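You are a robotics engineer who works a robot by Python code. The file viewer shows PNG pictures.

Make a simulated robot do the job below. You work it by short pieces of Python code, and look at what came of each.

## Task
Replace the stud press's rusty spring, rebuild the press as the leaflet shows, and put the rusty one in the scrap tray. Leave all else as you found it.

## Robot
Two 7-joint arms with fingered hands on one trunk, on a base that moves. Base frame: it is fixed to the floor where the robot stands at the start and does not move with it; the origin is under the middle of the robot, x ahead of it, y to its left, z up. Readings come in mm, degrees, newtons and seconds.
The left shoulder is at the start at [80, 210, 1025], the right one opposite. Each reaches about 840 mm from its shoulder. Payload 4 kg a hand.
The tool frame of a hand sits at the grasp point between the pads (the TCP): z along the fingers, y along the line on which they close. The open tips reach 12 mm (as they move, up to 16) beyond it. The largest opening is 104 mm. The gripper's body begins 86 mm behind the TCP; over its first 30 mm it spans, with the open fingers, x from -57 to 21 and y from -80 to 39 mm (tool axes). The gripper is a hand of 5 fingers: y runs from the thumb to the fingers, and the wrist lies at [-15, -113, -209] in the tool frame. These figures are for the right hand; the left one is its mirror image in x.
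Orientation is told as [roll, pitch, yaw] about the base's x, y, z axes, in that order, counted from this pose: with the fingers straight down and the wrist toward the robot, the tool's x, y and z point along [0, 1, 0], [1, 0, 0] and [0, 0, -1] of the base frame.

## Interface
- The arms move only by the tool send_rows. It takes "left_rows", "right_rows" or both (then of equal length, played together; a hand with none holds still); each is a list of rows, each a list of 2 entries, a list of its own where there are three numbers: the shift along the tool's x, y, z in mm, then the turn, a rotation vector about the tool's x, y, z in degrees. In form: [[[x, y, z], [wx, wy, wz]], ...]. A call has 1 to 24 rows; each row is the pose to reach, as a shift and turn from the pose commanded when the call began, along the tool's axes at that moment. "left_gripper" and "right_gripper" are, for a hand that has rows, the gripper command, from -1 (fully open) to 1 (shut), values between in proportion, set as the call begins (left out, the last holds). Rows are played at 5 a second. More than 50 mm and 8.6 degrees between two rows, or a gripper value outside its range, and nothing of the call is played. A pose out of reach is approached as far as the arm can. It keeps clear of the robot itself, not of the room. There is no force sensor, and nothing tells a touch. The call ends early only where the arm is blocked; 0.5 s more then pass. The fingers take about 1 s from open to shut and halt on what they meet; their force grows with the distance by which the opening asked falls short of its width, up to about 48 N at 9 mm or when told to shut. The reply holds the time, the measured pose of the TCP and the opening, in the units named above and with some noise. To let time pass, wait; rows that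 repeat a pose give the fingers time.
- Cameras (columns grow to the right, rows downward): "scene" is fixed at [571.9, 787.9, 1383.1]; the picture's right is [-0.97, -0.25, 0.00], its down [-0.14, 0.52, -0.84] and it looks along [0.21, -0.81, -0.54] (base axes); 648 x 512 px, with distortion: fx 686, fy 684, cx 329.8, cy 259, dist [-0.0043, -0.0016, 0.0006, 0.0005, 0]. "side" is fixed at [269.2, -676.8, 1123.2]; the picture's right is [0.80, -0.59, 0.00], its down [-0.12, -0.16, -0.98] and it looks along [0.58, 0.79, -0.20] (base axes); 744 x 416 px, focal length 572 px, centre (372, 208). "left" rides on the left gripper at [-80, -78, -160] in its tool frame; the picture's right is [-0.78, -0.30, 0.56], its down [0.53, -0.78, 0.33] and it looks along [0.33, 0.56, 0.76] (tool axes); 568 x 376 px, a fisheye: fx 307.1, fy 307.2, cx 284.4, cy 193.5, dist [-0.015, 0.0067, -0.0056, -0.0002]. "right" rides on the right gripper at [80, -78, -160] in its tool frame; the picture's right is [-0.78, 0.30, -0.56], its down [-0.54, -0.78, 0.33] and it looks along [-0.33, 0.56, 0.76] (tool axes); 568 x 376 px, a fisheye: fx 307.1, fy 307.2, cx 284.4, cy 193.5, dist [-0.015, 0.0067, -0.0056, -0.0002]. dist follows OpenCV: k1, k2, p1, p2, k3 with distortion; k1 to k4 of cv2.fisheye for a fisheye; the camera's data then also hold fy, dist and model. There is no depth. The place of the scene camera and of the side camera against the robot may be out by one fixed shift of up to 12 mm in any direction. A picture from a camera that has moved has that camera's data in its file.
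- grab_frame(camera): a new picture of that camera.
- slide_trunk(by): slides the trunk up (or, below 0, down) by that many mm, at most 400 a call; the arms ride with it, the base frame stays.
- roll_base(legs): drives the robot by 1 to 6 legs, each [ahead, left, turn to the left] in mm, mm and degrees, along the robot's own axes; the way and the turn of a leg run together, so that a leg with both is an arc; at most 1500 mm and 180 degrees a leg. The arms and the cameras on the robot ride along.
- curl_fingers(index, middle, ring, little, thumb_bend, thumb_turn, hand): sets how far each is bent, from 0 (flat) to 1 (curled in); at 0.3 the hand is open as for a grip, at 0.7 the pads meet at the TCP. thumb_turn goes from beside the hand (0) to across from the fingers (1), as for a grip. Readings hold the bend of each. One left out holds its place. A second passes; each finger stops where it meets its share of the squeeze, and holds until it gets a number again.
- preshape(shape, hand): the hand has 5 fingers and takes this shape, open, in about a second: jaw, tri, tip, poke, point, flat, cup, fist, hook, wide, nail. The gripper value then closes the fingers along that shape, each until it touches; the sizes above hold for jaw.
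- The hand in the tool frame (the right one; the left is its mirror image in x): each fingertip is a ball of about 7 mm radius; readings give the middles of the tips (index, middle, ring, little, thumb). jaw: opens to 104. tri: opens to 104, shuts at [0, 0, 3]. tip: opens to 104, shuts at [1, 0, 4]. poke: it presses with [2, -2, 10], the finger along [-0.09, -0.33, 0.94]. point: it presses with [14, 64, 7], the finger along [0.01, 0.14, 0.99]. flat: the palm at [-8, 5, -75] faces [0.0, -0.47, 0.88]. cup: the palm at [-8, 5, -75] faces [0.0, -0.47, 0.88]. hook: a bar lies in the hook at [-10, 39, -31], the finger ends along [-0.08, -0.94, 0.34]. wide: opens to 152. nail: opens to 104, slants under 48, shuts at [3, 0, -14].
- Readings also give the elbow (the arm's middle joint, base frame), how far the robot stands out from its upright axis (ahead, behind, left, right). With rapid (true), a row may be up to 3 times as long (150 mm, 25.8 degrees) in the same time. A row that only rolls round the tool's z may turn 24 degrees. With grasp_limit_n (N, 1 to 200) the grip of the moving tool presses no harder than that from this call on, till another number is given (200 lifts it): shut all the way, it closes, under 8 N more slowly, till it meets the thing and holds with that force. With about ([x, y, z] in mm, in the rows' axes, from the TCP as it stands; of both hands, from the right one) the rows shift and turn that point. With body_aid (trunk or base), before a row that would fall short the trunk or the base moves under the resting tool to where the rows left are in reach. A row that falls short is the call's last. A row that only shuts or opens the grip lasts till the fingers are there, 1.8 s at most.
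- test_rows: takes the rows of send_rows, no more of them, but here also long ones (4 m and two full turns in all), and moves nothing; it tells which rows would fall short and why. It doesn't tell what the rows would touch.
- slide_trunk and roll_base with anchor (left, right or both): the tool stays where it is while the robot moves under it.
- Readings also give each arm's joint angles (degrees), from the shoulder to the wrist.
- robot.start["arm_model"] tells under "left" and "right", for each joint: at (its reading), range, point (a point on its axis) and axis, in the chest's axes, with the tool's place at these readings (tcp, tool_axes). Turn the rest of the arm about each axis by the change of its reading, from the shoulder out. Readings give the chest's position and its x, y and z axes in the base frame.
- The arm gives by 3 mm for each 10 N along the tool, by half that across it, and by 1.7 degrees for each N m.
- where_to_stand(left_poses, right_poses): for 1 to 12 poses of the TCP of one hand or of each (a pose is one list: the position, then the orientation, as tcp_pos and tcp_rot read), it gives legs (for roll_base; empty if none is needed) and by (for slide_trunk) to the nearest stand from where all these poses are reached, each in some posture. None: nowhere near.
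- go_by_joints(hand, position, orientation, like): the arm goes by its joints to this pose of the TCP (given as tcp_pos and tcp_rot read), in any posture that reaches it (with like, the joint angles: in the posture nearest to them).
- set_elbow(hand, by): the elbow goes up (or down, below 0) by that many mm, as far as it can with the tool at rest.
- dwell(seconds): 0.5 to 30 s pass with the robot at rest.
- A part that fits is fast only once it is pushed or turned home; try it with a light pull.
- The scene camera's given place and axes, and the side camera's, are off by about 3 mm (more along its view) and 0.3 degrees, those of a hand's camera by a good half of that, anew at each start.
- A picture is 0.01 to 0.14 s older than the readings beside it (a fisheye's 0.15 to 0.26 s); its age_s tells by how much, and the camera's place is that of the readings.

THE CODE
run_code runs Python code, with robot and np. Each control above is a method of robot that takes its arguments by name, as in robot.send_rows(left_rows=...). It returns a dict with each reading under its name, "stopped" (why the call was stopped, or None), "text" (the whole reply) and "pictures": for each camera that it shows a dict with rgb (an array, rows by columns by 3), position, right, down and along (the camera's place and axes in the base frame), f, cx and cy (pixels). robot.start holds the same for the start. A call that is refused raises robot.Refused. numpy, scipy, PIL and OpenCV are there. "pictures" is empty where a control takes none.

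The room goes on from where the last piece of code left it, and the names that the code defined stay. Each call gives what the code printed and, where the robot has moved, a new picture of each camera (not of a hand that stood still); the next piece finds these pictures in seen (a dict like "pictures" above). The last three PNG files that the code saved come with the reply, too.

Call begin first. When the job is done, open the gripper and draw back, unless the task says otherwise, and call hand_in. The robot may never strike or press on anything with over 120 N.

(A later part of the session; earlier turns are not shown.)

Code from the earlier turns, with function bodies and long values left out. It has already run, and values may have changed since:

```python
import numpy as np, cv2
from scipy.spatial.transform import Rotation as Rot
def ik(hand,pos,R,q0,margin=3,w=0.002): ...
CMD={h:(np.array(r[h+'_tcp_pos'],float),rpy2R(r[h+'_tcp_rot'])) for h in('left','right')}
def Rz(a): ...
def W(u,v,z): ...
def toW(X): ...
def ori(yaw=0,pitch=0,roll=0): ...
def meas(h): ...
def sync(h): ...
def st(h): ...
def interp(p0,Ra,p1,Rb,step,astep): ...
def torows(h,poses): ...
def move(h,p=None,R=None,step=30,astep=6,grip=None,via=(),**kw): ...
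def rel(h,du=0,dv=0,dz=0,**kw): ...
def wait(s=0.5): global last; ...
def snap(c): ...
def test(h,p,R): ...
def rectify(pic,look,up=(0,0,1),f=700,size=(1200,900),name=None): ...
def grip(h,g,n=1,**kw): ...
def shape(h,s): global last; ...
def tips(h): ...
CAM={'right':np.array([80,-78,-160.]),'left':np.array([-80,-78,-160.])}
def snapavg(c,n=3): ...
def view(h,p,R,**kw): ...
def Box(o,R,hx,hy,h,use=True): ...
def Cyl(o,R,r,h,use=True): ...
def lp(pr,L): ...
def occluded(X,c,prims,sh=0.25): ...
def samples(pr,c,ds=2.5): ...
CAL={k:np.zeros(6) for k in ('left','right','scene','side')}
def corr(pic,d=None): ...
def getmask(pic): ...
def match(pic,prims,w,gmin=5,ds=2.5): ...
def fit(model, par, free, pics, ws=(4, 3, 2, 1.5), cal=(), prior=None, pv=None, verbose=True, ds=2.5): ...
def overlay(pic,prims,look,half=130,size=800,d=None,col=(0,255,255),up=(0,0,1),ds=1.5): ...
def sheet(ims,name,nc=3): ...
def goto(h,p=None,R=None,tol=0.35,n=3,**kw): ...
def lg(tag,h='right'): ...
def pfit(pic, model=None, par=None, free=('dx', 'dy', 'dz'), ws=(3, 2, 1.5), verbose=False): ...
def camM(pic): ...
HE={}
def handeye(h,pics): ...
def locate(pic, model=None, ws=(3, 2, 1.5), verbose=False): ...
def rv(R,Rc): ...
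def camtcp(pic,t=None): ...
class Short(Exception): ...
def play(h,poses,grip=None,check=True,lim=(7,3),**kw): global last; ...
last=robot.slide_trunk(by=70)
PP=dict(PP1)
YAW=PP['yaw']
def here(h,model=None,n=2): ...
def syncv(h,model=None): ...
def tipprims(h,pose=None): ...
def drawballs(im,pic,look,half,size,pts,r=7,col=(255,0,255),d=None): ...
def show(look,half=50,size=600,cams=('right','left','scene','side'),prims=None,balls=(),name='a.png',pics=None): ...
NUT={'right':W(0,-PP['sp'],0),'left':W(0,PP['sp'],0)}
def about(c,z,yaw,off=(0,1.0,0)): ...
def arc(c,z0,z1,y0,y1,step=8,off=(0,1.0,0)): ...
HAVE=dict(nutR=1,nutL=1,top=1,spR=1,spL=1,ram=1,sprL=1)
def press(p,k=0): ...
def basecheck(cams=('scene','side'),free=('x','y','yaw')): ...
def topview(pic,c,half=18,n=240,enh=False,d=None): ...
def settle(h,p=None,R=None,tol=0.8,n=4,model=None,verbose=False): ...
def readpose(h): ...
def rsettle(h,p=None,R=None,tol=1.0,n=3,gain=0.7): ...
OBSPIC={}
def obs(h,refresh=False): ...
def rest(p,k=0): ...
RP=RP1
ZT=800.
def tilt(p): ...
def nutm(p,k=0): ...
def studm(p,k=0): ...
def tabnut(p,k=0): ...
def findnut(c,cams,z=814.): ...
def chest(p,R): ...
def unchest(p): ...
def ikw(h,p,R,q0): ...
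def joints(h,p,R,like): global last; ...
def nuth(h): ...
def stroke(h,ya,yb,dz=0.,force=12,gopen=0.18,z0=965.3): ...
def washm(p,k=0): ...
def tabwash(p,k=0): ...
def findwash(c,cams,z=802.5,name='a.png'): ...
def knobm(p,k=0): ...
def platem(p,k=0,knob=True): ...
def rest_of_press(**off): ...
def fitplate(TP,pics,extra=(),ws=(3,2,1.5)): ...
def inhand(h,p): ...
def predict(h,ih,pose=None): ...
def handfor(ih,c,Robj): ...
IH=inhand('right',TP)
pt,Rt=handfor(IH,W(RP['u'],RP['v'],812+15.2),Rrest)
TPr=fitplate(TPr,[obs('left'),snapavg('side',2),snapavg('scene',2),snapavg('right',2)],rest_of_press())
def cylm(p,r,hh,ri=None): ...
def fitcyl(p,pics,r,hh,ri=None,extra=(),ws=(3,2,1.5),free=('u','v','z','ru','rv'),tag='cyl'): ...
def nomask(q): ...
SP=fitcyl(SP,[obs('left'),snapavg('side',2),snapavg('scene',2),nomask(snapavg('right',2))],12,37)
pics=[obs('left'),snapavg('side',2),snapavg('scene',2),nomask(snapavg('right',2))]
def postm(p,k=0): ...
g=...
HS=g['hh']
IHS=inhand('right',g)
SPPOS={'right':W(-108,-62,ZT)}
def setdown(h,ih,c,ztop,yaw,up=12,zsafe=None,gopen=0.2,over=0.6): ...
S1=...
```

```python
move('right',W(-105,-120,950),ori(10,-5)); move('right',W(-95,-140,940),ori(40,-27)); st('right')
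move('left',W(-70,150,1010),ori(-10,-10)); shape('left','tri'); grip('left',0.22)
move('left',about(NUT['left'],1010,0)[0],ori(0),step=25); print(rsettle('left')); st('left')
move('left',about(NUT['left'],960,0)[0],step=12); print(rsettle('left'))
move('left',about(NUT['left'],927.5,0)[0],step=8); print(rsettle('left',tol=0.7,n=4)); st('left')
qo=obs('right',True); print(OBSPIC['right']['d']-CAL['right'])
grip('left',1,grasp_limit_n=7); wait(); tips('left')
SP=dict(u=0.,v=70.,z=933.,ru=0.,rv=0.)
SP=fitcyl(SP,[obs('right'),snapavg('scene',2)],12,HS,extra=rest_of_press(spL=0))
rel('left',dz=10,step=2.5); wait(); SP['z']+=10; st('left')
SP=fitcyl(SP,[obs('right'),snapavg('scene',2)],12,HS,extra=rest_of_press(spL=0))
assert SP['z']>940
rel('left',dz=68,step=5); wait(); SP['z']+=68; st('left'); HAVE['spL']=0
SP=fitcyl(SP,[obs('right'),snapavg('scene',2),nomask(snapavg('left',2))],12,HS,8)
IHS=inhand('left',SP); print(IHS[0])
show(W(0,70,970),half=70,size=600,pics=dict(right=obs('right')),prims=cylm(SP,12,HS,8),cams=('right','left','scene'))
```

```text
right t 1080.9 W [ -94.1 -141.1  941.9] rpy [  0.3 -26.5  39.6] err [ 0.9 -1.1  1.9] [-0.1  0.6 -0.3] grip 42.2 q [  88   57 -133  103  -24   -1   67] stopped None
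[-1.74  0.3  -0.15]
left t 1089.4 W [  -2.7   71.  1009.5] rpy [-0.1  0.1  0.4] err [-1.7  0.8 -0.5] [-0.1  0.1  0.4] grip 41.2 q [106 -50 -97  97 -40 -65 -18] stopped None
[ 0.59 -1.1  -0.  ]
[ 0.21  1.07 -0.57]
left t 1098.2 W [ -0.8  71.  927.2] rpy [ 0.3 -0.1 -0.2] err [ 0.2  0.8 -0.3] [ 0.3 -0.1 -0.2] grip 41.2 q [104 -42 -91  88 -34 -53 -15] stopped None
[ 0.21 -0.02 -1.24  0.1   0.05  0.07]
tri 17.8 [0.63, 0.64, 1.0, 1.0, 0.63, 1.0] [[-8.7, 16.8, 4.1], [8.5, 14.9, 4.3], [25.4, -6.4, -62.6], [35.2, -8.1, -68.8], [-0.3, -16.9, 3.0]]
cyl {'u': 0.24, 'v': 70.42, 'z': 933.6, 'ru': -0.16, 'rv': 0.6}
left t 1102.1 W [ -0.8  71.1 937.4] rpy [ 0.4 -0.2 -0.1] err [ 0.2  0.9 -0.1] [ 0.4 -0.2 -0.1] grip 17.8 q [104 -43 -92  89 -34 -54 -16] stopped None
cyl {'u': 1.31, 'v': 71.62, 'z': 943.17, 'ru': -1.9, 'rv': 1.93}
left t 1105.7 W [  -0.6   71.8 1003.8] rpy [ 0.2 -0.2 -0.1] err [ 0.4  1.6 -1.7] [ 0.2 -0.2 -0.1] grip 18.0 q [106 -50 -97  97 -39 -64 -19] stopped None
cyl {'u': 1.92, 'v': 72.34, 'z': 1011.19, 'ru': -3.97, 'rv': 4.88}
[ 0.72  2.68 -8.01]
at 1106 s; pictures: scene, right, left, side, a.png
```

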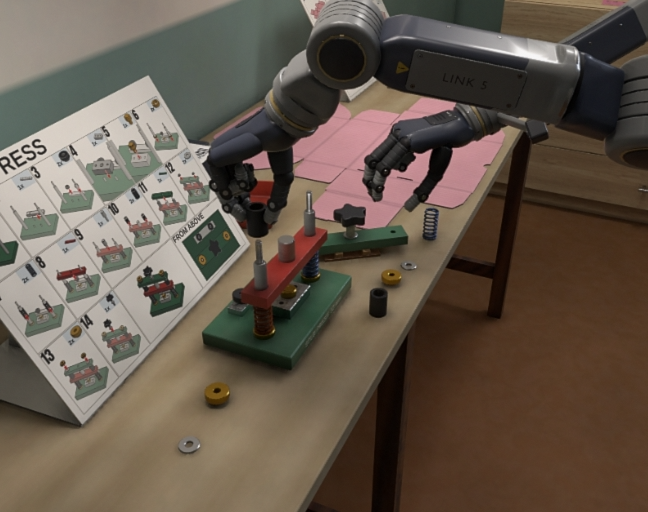

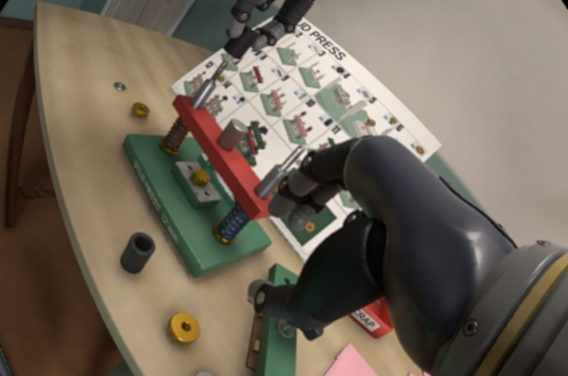

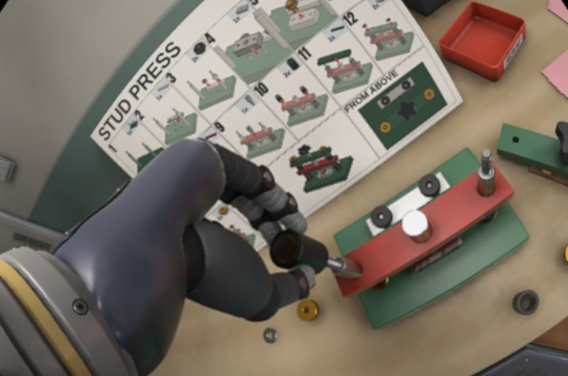

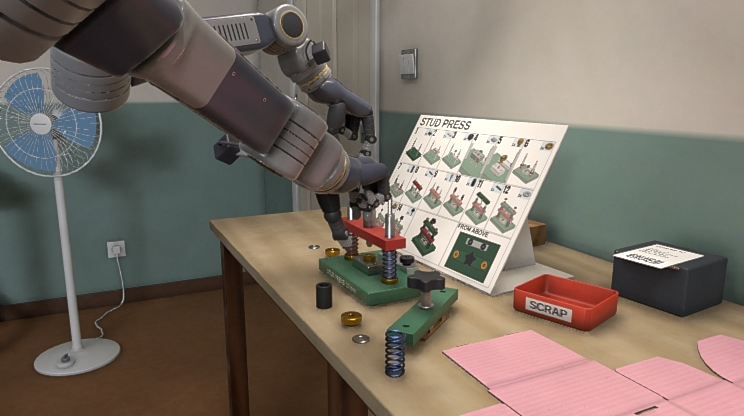

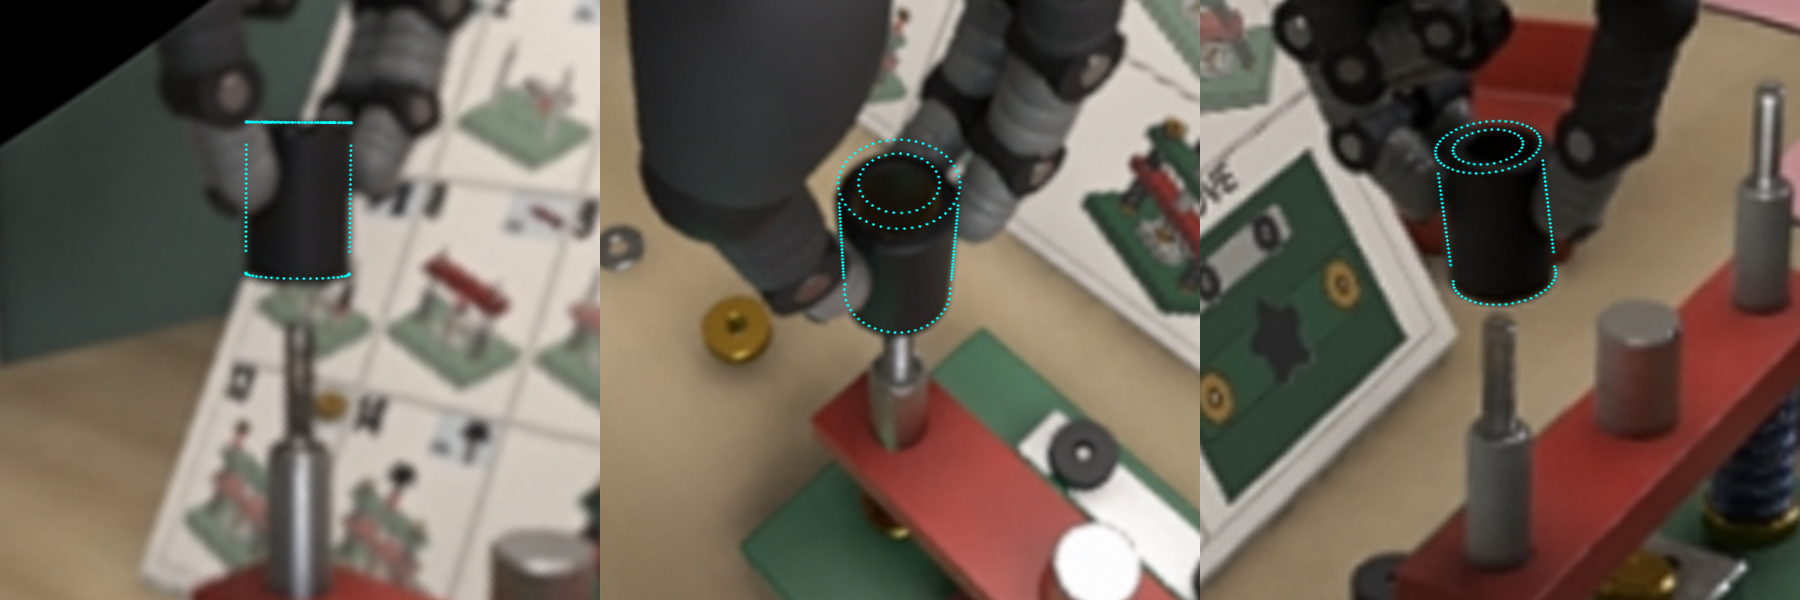

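```python
def setdown(h,ih,c,ztop,R,up=12,zsafe=None,gopen=0.2,over=0.6):
    p=np.r_[c[:2],ztop]-R@ih[0]
    move(h,np.r_[p[:2],zsafe or CMD[h][0][2]],R,step=15,astep=4)
    move(h,p+[0,0,up],step=15); print(rsettle(h)); tips(h)
    move(h,p+[0,0,-over],step=2.5); wait(); st(h)
    grip(h,gopen); wait()
SPPOS['left']=W(-90,215,ZT)
Rh=Rz(YAW)@Rot.from_rotvec(np.radians([1.5,-3.5,0])).as_matrix()@Rz(-YAW)@ori(0)
IHS=(IHS[0]+np.array([0,0,1.0]),IHS[1])
setdown('left',IHS,SPPOS['left'],ZT+HS,Rh,over=1.0)
rel('left',dz=25,step=6); rel('left',dz=35,step=15); wait()
S1=fitcyl(dict(u=-90.,v=215.,z=ZT+HS,ru=0,rv=0),[snapavg('scene',2),snapavg('left',2)],12,HS,8,free=('u','v','z'),ws=(5,3,2,1.5))
SPPOS['left']=W(S1['u'],S1['v'],ZT)
show(W(-90,215,820),half=45,size=600,prims=cylm(S1,12,HS,8),cams=('left','scene'))
```

```text
[ 0.06 -0.41  1.57]
tri 17.0 [0.63, 0.64, 1.0, 1.0, 0.63, 1.0] [[-9.3, 14.4, 4.2], [8.8, 15.4, 3.2], [25.4, -4.9, -64.6], [36.8, -5.0, -69.9], [-1.4, -18.1, 2.8]]
left t 1116.1 W [-93.4 215.5 829.5] rpy [ 1.7 -3.5  0.4] err [-1.2  1.   2.8] [0.2 0.  0.4] grip 17.9 q [ 81 -26 -50  93   6 -42 -44] stopped None
cyl {'u': -92.38, 'v': 214.11, 'z': 834.27, 'ru': 0.0, 'rv': 0.0}
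at 1121 s; pictures: scene, left, side, a.png
```

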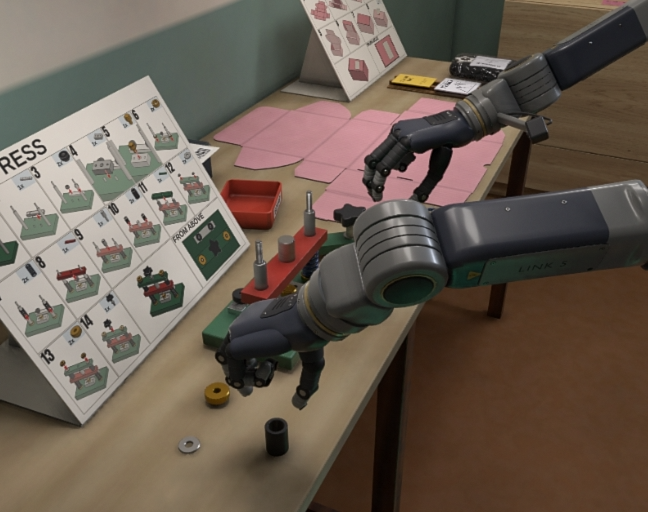

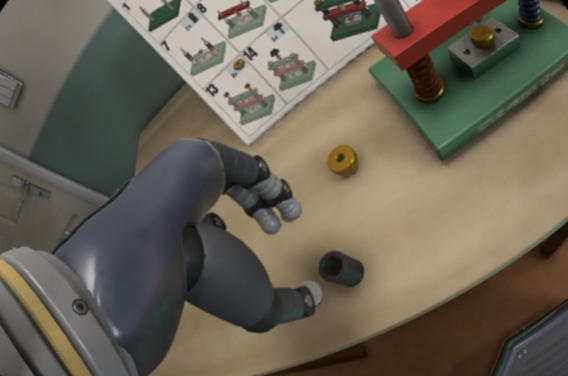

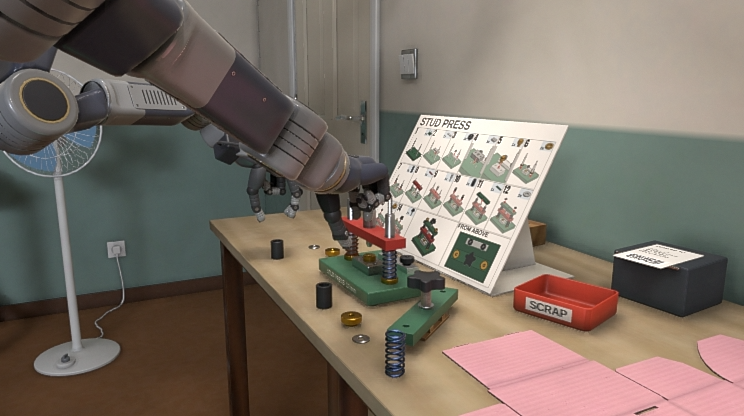

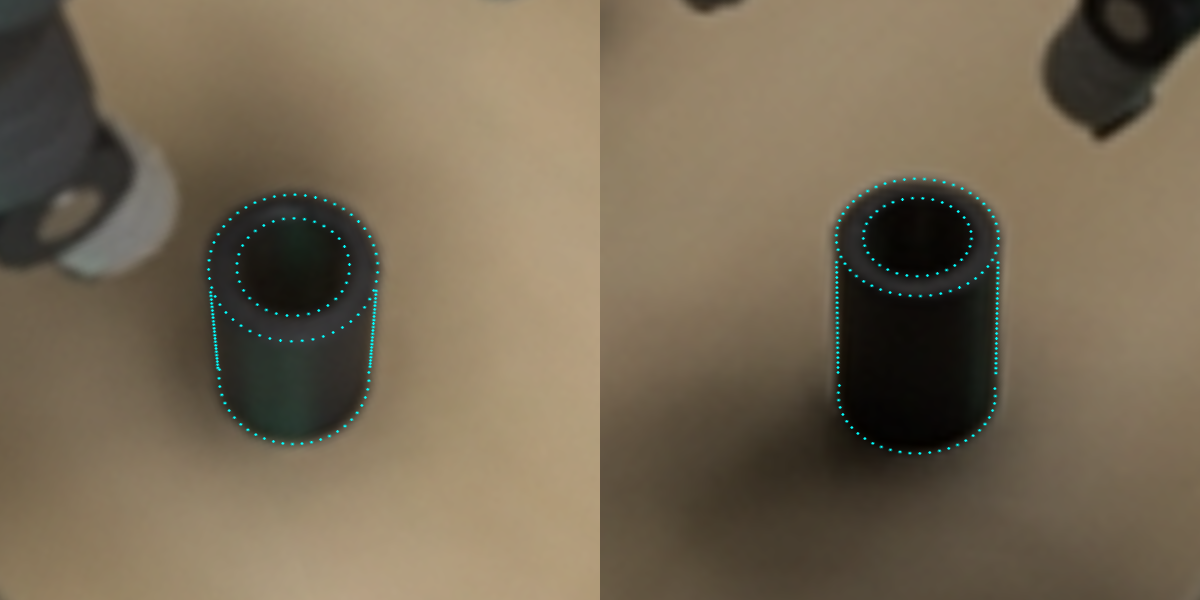

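```python
move('left',W(-80,300,1000),ori(0)); move('left',W(-80,330,1130),ori(0)); st('left'); print(toW(last['left_elbow']))
move('right',W(-115,-160,945),ori(40,-27)); st('right')
grip('left',0.02)
move('left',W(0,0,1030),ori(0),via=[(W(-20,100,1060),None)]); print(rsettle('left')); st('left'); print(toW(last['left_elbow']))
move('left',W(0,0,940),step=12); print(rsettle('left')); st('left')
qo=obs('right',True); print(OBSPIC['right']['d']-CAL['right'])
show(W(0,20,945),half=90,size=600,pics=dict(right=qo),cams=('right','left','scene'),prims=[],name='b.png')
```

```text
left t 1123.9 W [ -82.3  332.5 1131.5] rpy [ 0.1 -0.2  0.5] err [-2.3  2.5  1.5] [ 0.1 -0.2  0.5] grip 40.3 q [  70   41  -50  118   41 -100    7] stopped None
[-389.44  395.33 1111.6 ]
right t 1124.6 W [-113.1 -161.9  948.2] rpy [  0.3 -26.5  39.6] err [ 1.9 -1.9  3.2] [-0.1  0.6 -0.3] grip 42.2 q [  94   60 -135  105  -24    3   66] stopped None
[ 0.62  0.43 -0.31]
left t 1131.3 W [  -0.3    1.4 1030.2] rpy [-0.4  0.3 -0. ] err [-0.3  1.4  0.2] [-0.4  0.3 -0. ] grip 50.5 q [ 10  44 -63  91  10 -89  55] stopped None
[-243.53  267.17 1125.6 ]
[0.21 0.99 0.17]
left t 1135.7 W [ -0.    0.9 941. ] rpy [0.4 0.2 0.1] err [-0.   0.9  1. ] [0.4 0.2 0.1] grip 50.5 q [ 12  37 -69  82   3 -76  58] stopped None
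[-0.16  0.35 -2.03  0.07  0.03  0.03]
at 1136 s; pictures: scene, right, left, side, b.png
```

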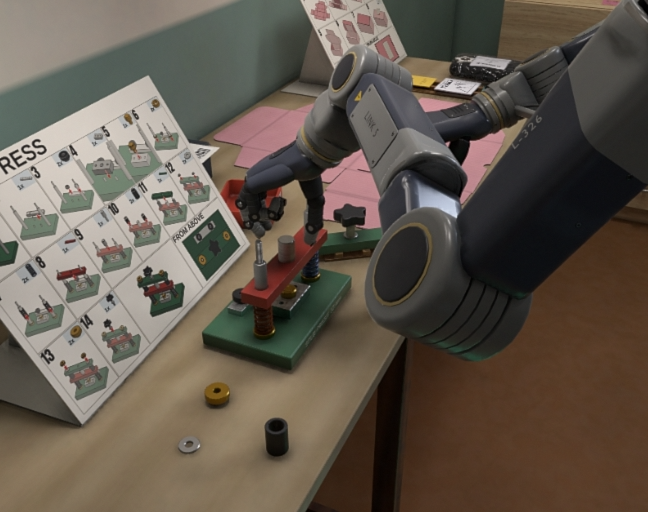

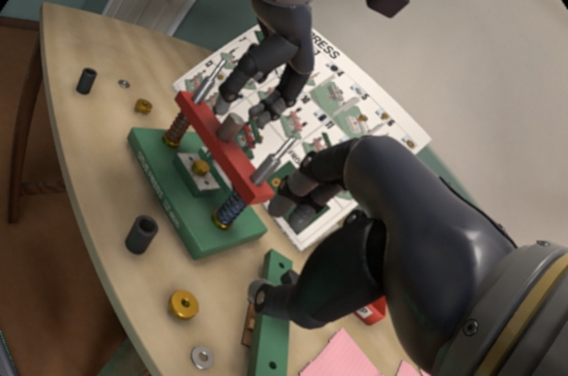

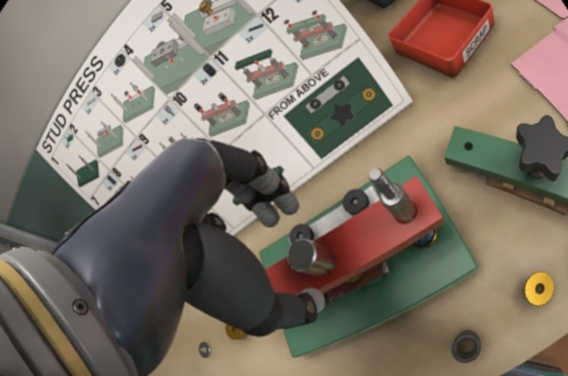

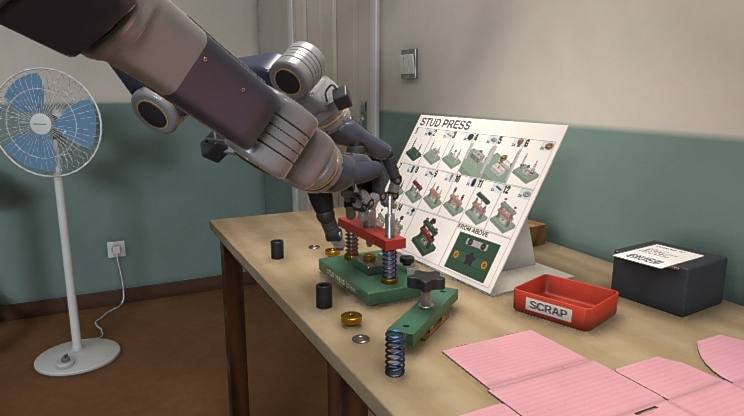

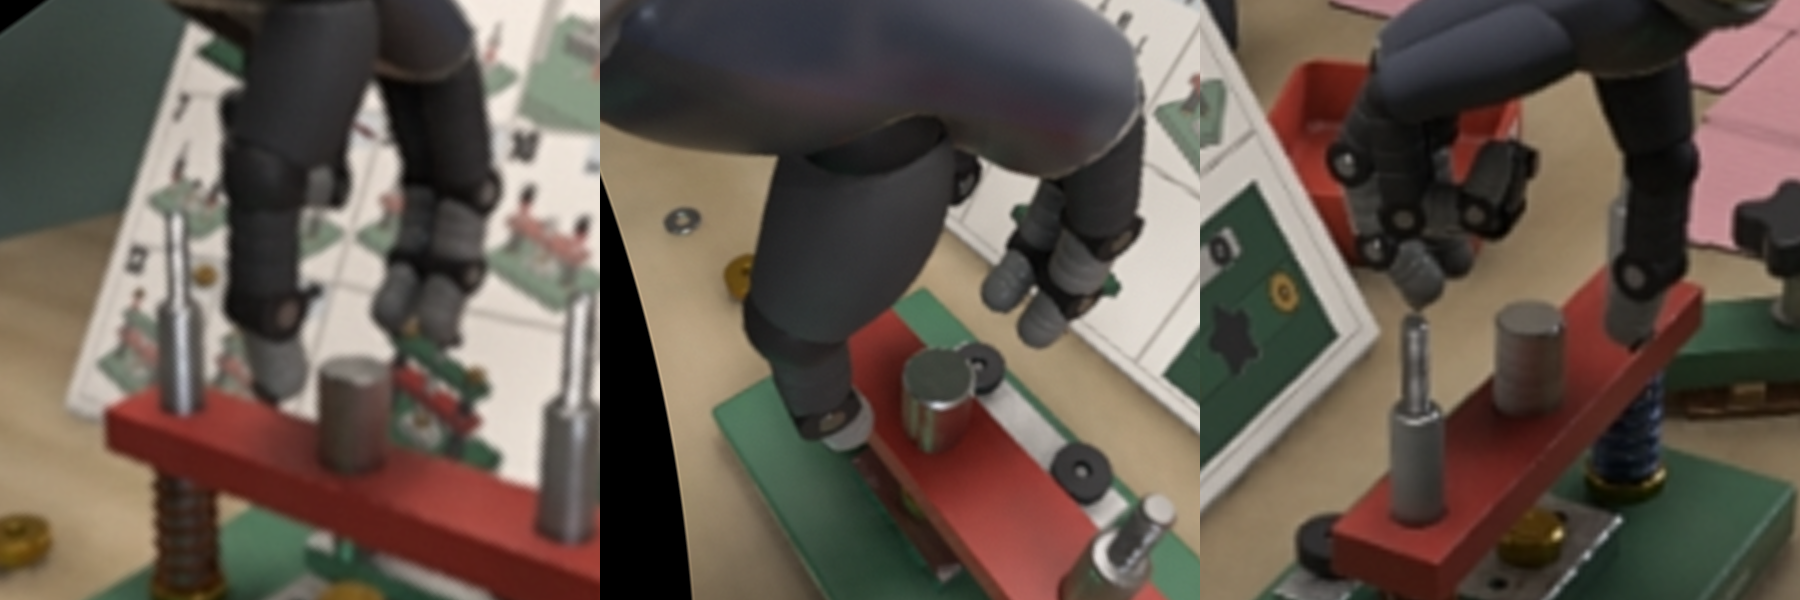

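```python
def ramm(p,k=0):
    R=tilt(p); c=W(p['u'],p['v'],p['z'])
    return [Box(c-R[:,2]*PP['tr'],R,PP['pw'],PP['pl'],PP['tr']),Cyl(c,R,PP['rp'],30,False)]
def posts(use=False):
    R=Rz(YAW); out=[]
    for s in (1,-1): out+=[Cyl(W(0,s*70,880),R,7.5,934.3-880,use),Cyl(W(0,s*70,934.3),R,3.8,30,use)]
    return out
def fitram(TP,pics,extra=None,ws=(3,2,1.5)):
    extra=rest_of_press(ram=0)+posts() if extra is None else extra
    p,_,_=fit(lambda p,k:ramm(p)+list(extra),TP,list(TP),pics,ws=ws,verbose=False,ds=3)
    print('ram',{k:round(float(v),2) for k,v in p.items()}); return p
move('left',W(0,0,910),step=6); wait(); st('left')
move('left',W(0,0,893.5),step=5); print(rsettle('left',tol=0.7,n=4)); st('left')
RM=dict(u=0.,v=0.,z=PP['zr'],ru=0.,rv=0.,rz=0.)
rp=lambda:[obs('right'),snapavg('scene',2),snapavg('left',2)]
RM=fitram(RM,rp())
grip('left',1,grasp_limit_n=30); wait(); tips('left'); st('left'); RM=fitram(RM,rp())
for i in range(3):
    z0=meas('left')[0][2]; rel('left',dz=4,step=2); wait(); st('left'); RM['z']+=meas('left')[0][2]-z0; RM=fitram(RM,rp())
show(W(0,0,915),half=110,size=600,pics=dict(right=obs('right')),cams=('right','left','scene'),prims=ramm(RM))
```

```text
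left t 1137.5 W [  1.    1.4 911.4] rpy [0.4 0.2 0.1] err [1.  1.4 1.4] [0.4 0.2 0.1] grip 50.5 q [ 12  35 -70  78   1 -71  59] stopped None
[ 0.02  0.4  -0.07]
left t 1142.3 W [ -0.4   0.5 893.6] rpy [ 0.1  0.  -0. ] err [-0.4  0.5  0.1] [ 0.1 -0.  -0. ] grip 50.5 q [ 12  34 -71  76   0 -68  61] stopped None
ram {'u': 0.1, 'v': 0.19, 'z': 897.92, 'ru': 0.01, 'rv': -0.47, 'rz': -0.03}
tri 27.0 [0.58, 0.58, 1.0, 1.0, 0.58, 1.0] [[-8.9, 21.8, 3.3], [8.6, 23.6, 4.3], [23.4, -7.2, -61.7], [36.1, -8.4, -68.0], [0.0, -21.7, 3.2]]
left t 1144.1 W [ -0.6   0.4 893.4] rpy [ 0.1  0.1 -0. ] err [-0.6  0.4 -0.1] [ 0.1  0.1 -0. ] grip 27.0 q [ 12  34 -71  76   0 -68  61] stopped None
ram {'u': 0.39, 'v': 0.3, 'z': 898.07, 'ru': 0.08, 'rv': -0.37, 'rz': 0.09}
left t 1145.4 W [  0.   -0.1 898. ] rpy [-0.4  0.1  0.1] err [ 0.  -0.1  0.5] [-0.4  0.1  0.1] grip 26.7 q [ 12  34 -71  76   0 -68  61] stopped None
ram {'u': 0.9, 'v': -0.13, 'z': 900.22, 'ru': -0.52, 'rv': -0.38, 'rz': 0.13}
left t 1146.5 W [ -0.2  -0.9 901.7] rpy [-0.4  0.   0.1] err [-0.2 -0.9  0.2] [-0.4 -0.   0.1] grip 26.7 q [ 12  34 -71  77   1 -69  60] stopped None
ram {'u': 0.32, 'v': 0.03, 'z': 904.19, 'ru': -0.67, 'rv': -0.4, 'rz': -0.16}
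left t 1147.7 W [  0.6   0.1 904.6] rpy [-0.4  0.1  0.1] err [ 0.6  0.1 -0.9] [-0.4  0.1  0.1] grip 26.6 q [ 13  34 -71  78   1 -69  60] stopped None
ram {'u': 1.83, 'v': 0.16, 'z': 907.12, 'ru': 0.26, 'rv': -0.23, 'rz': 0.5}
at 1148 s; pictures: scene, left, side, a.png
```

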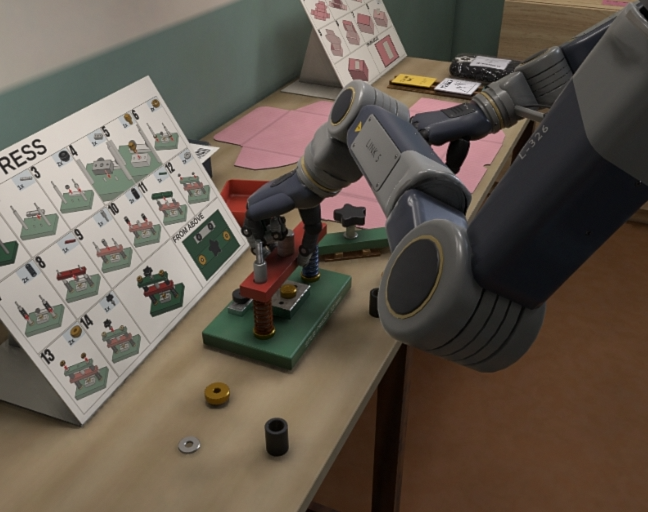

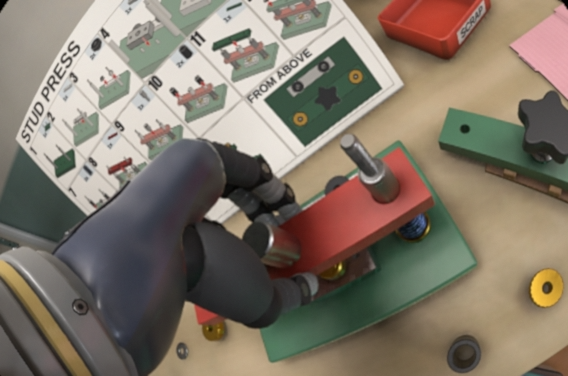

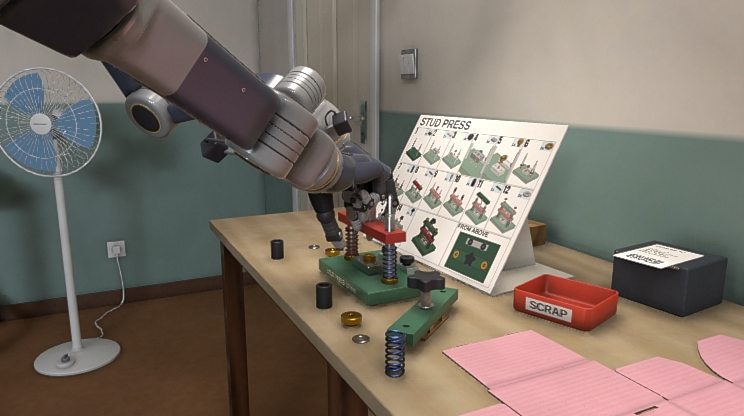

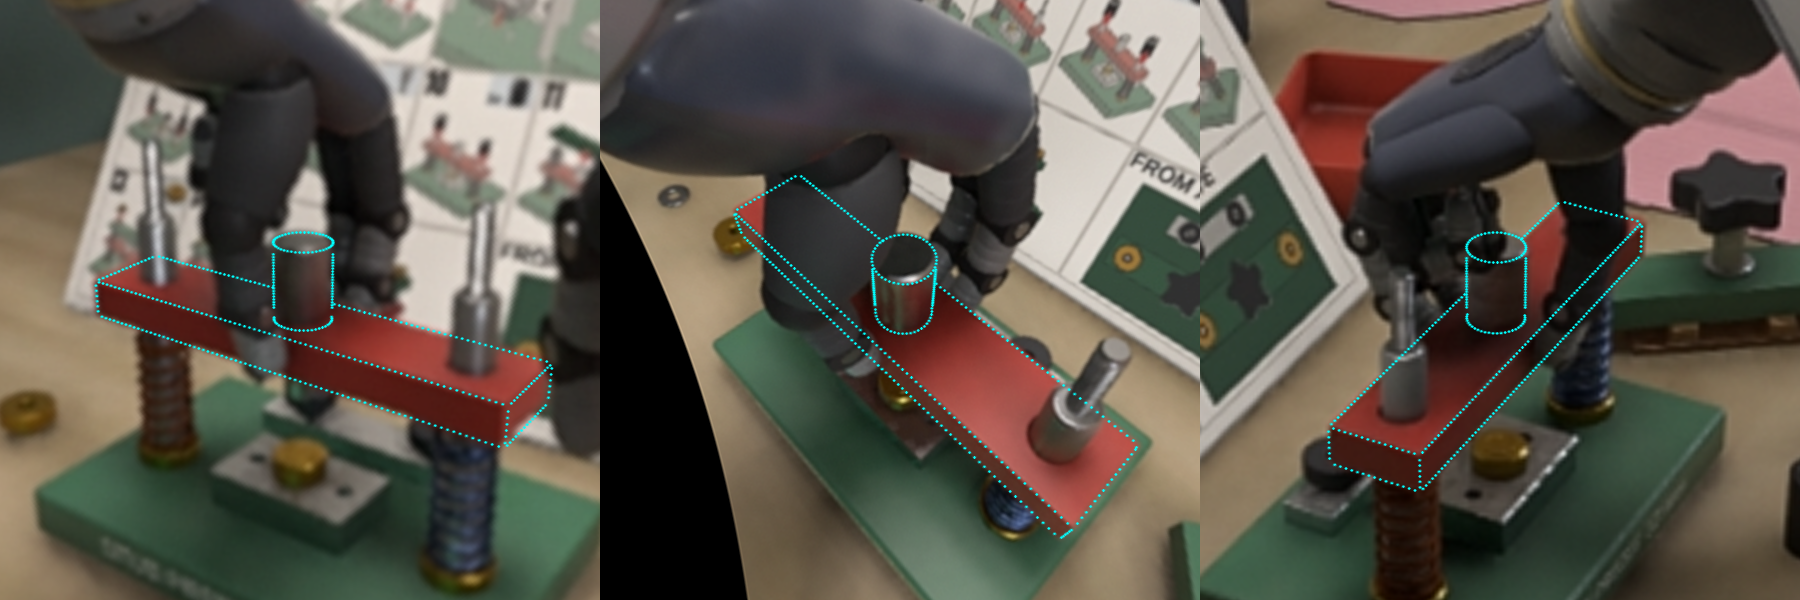

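```python
for i in range(6):
    z0=meas('left')[0][2]; rel('left',dz=16,step=3); wait(); st('left'); RM['z']+=meas('left')[0][2]-z0; RM=fitram(RM,rp())
    if abs(RM['ru'])>2.5: break
HAVE['ram']=0; tips('left')
IHR=inhand('left',RM); print(IHR[0])
show(W(0,0,950),half=120,size=600,pics=dict(right=obs('right')),cams=('right','left','scene'),prims=ramm(RM))
```

```text
left t 1149.7 W [ -0.8   0.  920.9] rpy [-0.4  0.  -0.2] err [-0.8  0.  -0.6] [-0.4  0.  -0.2] grip 27.0 q [ 13  35 -70  81   2 -72  59] stopped None
ram {'u': -0.28, 'v': 0.07, 'z': 925.07, 'ru': -0.82, 'rv': -0.16, 'rz': 0.07}
left t 1151.7 W [  0.3   0.1 936.9] rpy [-0.5  0.  -0. ] err [ 0.3  0.1 -0.6] [-0.5  0.  -0. ] grip 26.0 q [ 13  36 -69  82   3 -74  58] stopped None
ram {'u': 0.5, 'v': 1.11, 'z': 939.98, 'ru': -3.46, 'rv': 0.17, 'rz': 0.27}
tri 26.0 [0.59, 0.58, 1.0, 1.0, 0.58, 1.0] [[-7.4, 21.8, 2.6], [8.8, 21.3, 4.3], [24.6, -4.7, -65.6], [37.5, -6.6, -69.2], [0.0, -21.7, 3.2]]
[ 0.92  0.02 -3.92]
at 1152 s; pictures: scene, left, side, a.png
```

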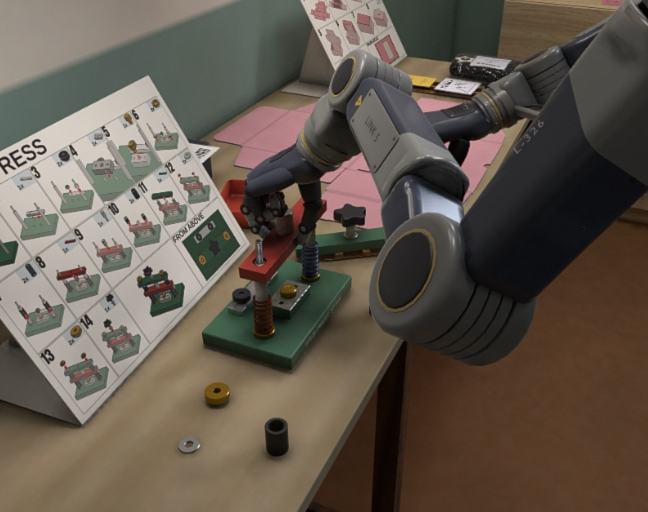

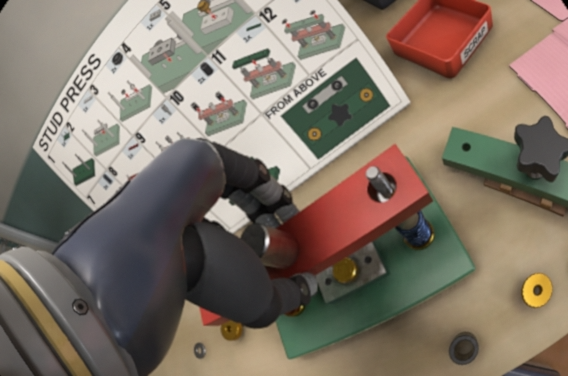

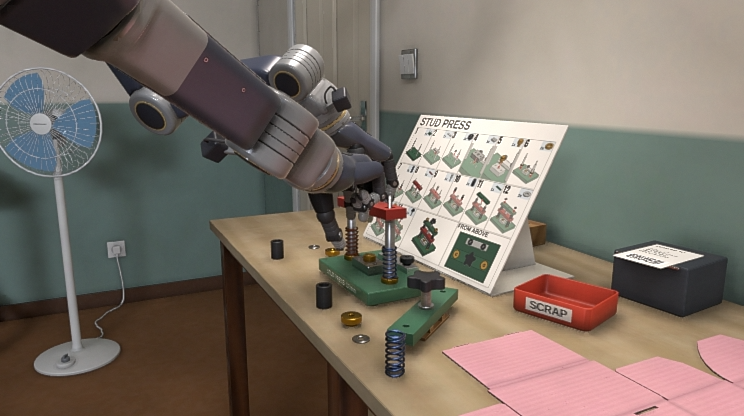

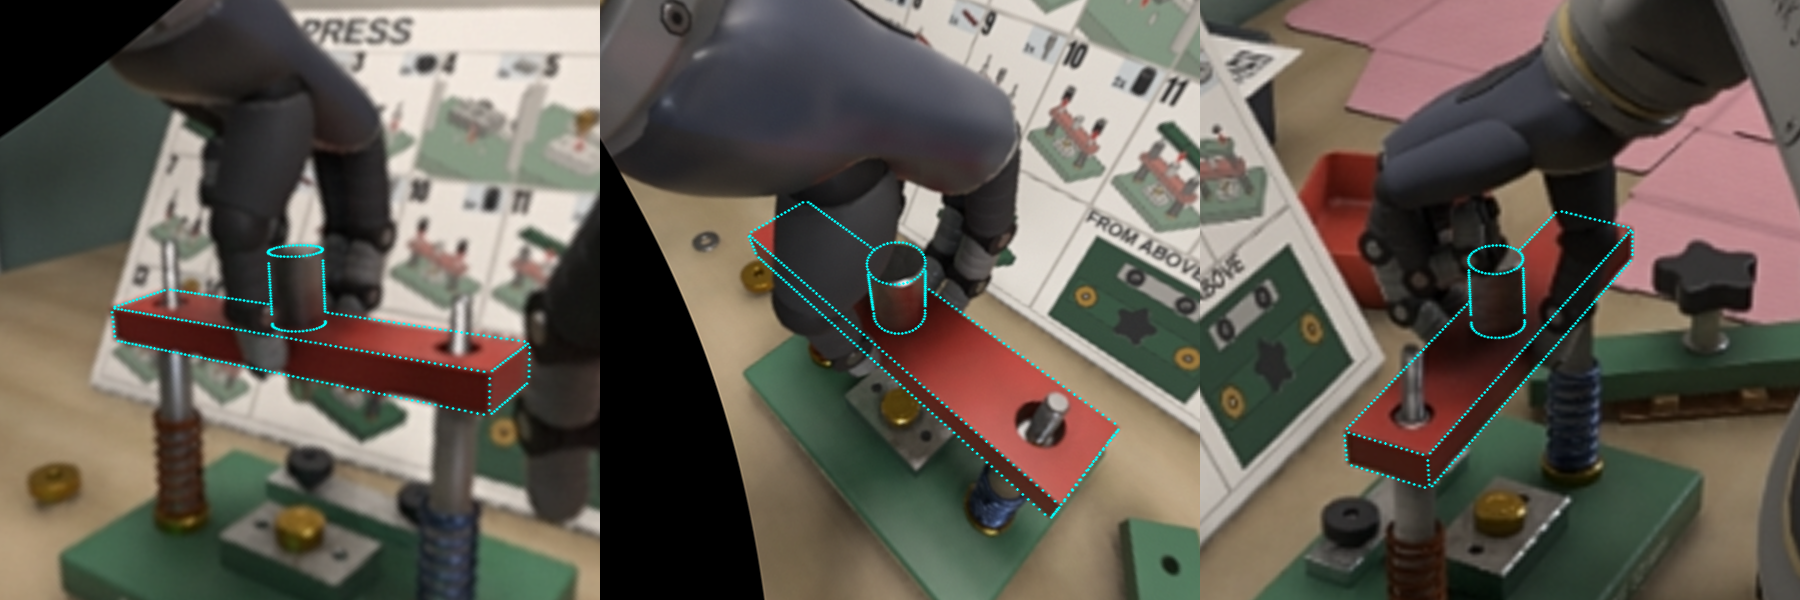

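```python
for i in range(3):
    wait(1.0); RM=fitram(RM,rp())
for i in range(3):
    z0=meas('left')[0][2]; rel('left',dz=4,step=2); wait(); st('left'); RM['z']+=meas('left')[0][2]-z0; RM=fitram(RM,rp())
    if abs(RM['ru'])>5.5: break
tips('left')
show(W(0,0,950),half=120,size=600,pics=dict(right=obs('right')),cams=('right','left','scene'),prims=ramm(RM))
```

```text
ram {'u': 0.48, 'v': 1.1, 'z': 939.99, 'ru': -3.46, 'rv': 0.15, 'rz': 0.26}
ram {'u': 0.5, 'v': 1.1, 'z': 939.98, 'ru': -3.46, 'rv': 0.12, 'rz': 0.26}
ram {'u': -0.01, 'v': 0.91, 'z': 940.1, 'ru': -2.48, 'rv': 0.05, 'rz': -0.49}
left t 1156.1 W [  0.3   0.5 940.5] rpy [-0.5  0.   0.2] err [ 0.3  0.5 -1. ] [-0.5 -0.   0.2] grip 25.7 q [ 12  36 -69  83   3 -75  58] stopped None
ram {'u': 0.63, 'v': 0.42, 'z': 943.57, 'ru': -1.73, 'rv': 0.04, 'rz': -0.34}
left t 1157.4 W [ -0.7   1.  945.3] rpy [-0.5  0.   0.1] err [-0.7  1.  -0.2] [-0.5 -0.   0.1] grip 25.6 q [ 12  36 -68  83   3 -76  58] stopped None
ram {'u': 1.09, 'v': 0.01, 'z': 948.24, 'ru': -1.85, 'rv': 0.19, 'rz': -0.31}
left t 1158.8 W [ -0.6   1.4 950.7] rpy [-0.5 -0.1 -0. ] err [-0.6  1.4  1.2] [-0.5 -0.1 -0. ] grip 25.7 q [ 12  37 -68  84   4 -77  57] stopped None
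ram {'u': 0.89, 'v': 0.5, 'z': 953.45, 'ru': -1.45, 'rv': -0.04, 'rz': 0.19}
tri 25.7 [0.59, 0.58, 1.0, 1.0, 0.59, 1.0] [[-9.4, 22.1, 3.6], [6.6, 21.2, 4.3], [24.6, -4.7, -65.6], [37.5, -6.6, -69.2], [-1.3, -21.9, 3.1]]
at 1159 s; pictures: scene, left, side, a.png
```

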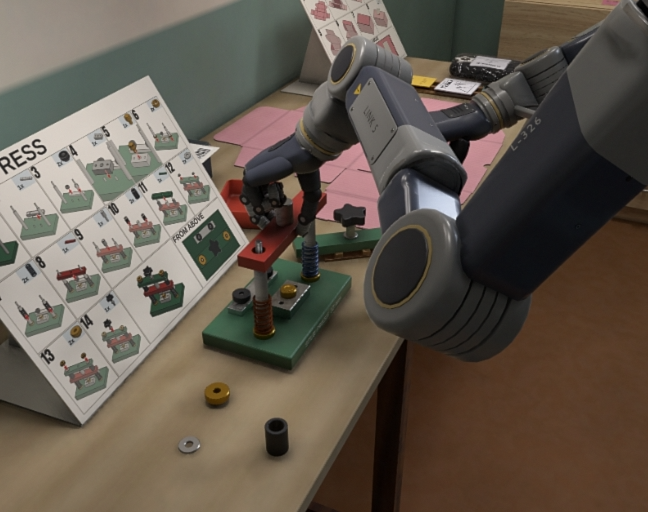

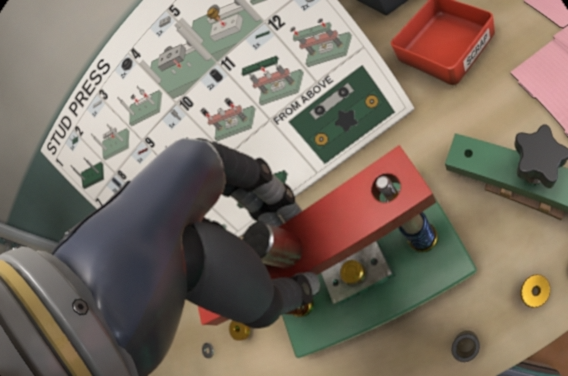

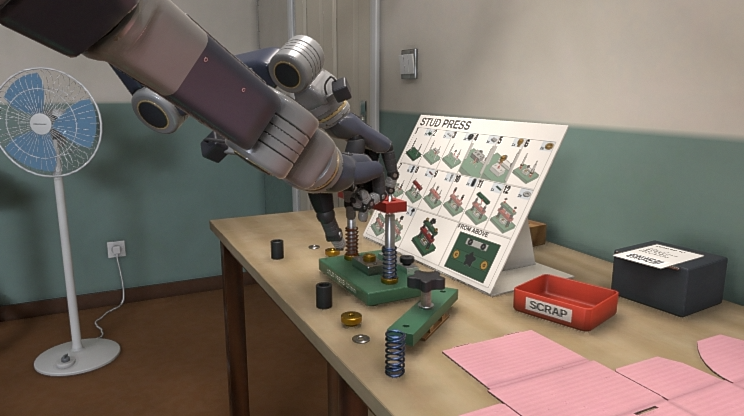

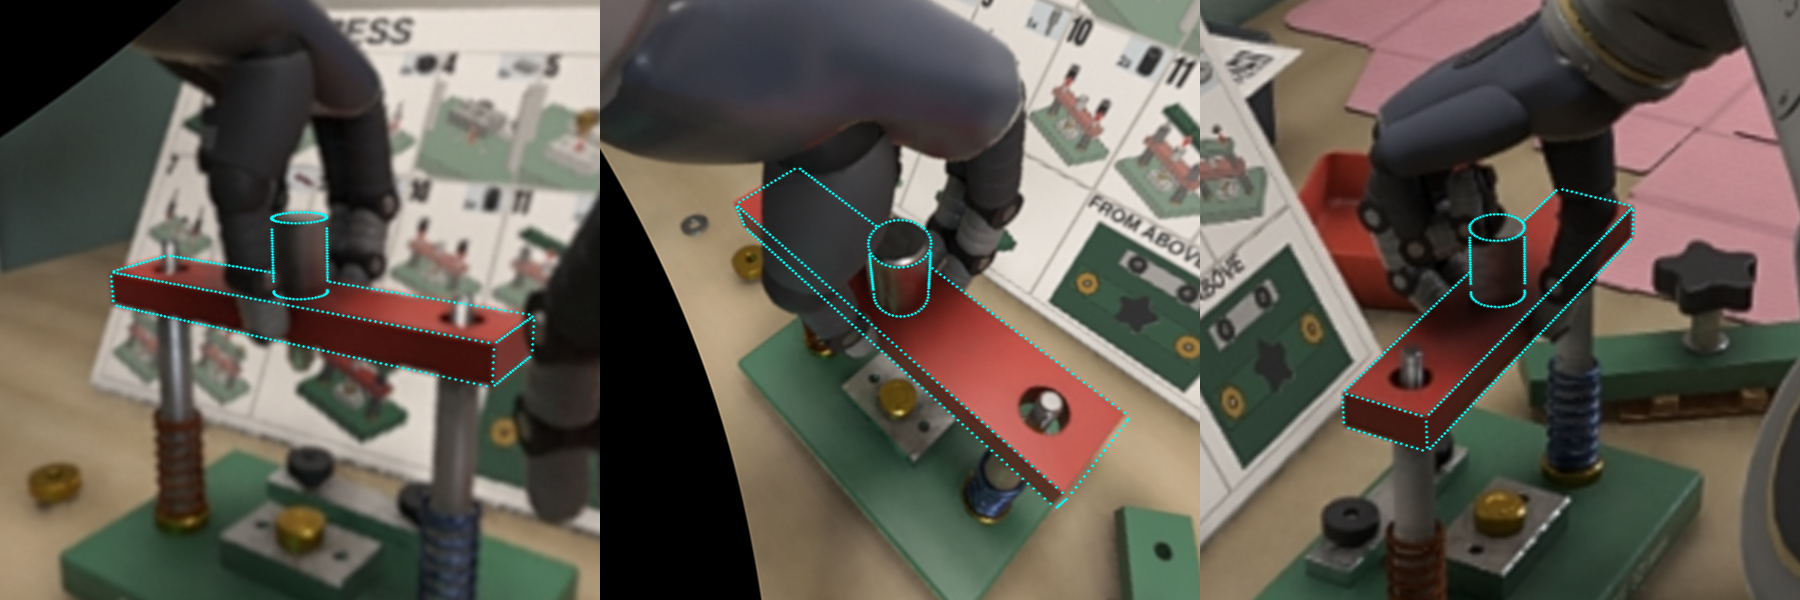

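```python
z0=meas('left')[0][2]; rel('left',dz=48,step=4); wait(); st('left'); RM['z']+=meas('left')[0][2]-z0; RM=fitram(RM,rp(),extra=posts())
def toolpic(h,n=2):
    "picture with the camera at its place in a tool frame that stands at the W origin, z 1000"
    q=snapavg(h,n); R=ori(0); M=R@HE[h][1]; q['right'],q['down'],q['along']=M.T; q['position']=W(0,0,1000)+R@CAM[h]; return q
IHR=inhand('left',RM); print(IHR[0])
RT=predict('left',IHR,(W(0,0,1000),ori(0)))
for i in range(4):
    RT=fitram(RT,[toolpic('left')],extra=[]); print(last['t'],last['left_grip_width']); wait(3)
RM=fitram(RM,rp(),extra=posts())
show(W(0,0,950),half=120,size=600,pics=dict(right=obs('right')),cams=('right','left','scene'),prims=ramm(RM))
```

```text
left t 1162.0 W [  0.8   1.4 996.8] rpy [-0.5 -0.1 -0. ] err [ 0.8  1.4 -0.7] [-0.5 -0.1 -0. ] grip 25.7 q [ 12  41 -66  89   7 -84  56] stopped None
ram {'u': 1.59, 'v': 1.46, 'z': 1001.04, 'ru': -0.89, 'rv': -0.45, 'rz': 2.43}
[-0.1   0.37 -3.54]
ram {'u': -0.32, 'v': -0.41, 'z': 1004.09, 'ru': -0.12, 'rv': -0.11, 'rz': 2.31}
1162.0 25.7
ram {'u': -0.94, 'v': 0.46, 'z': 1006.19, 'ru': -3.64, 'rv': 5.14, 'rz': 0.1}
1165.0 25.7
ram {'u': -2.13, 'v': 0.31, 'z': 1008.59, 'ru': -3.2, 'rv': -0.75, 'rz': -0.77}
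1168.0 25.1
ram {'u': -2.12, 'v': 0.32, 'z': 1008.58, 'ru': -3.22, 'rv': -0.8, 'rz': -0.82}
1171.0 25.1
ram {'u': 1.42, 'v': 1.51, 'z': 1000.81, 'ru': -0.83, 'rv': -0.3, 'rz': 0.3}
at 1174 s; pictures: scene, left, side, a.png
```

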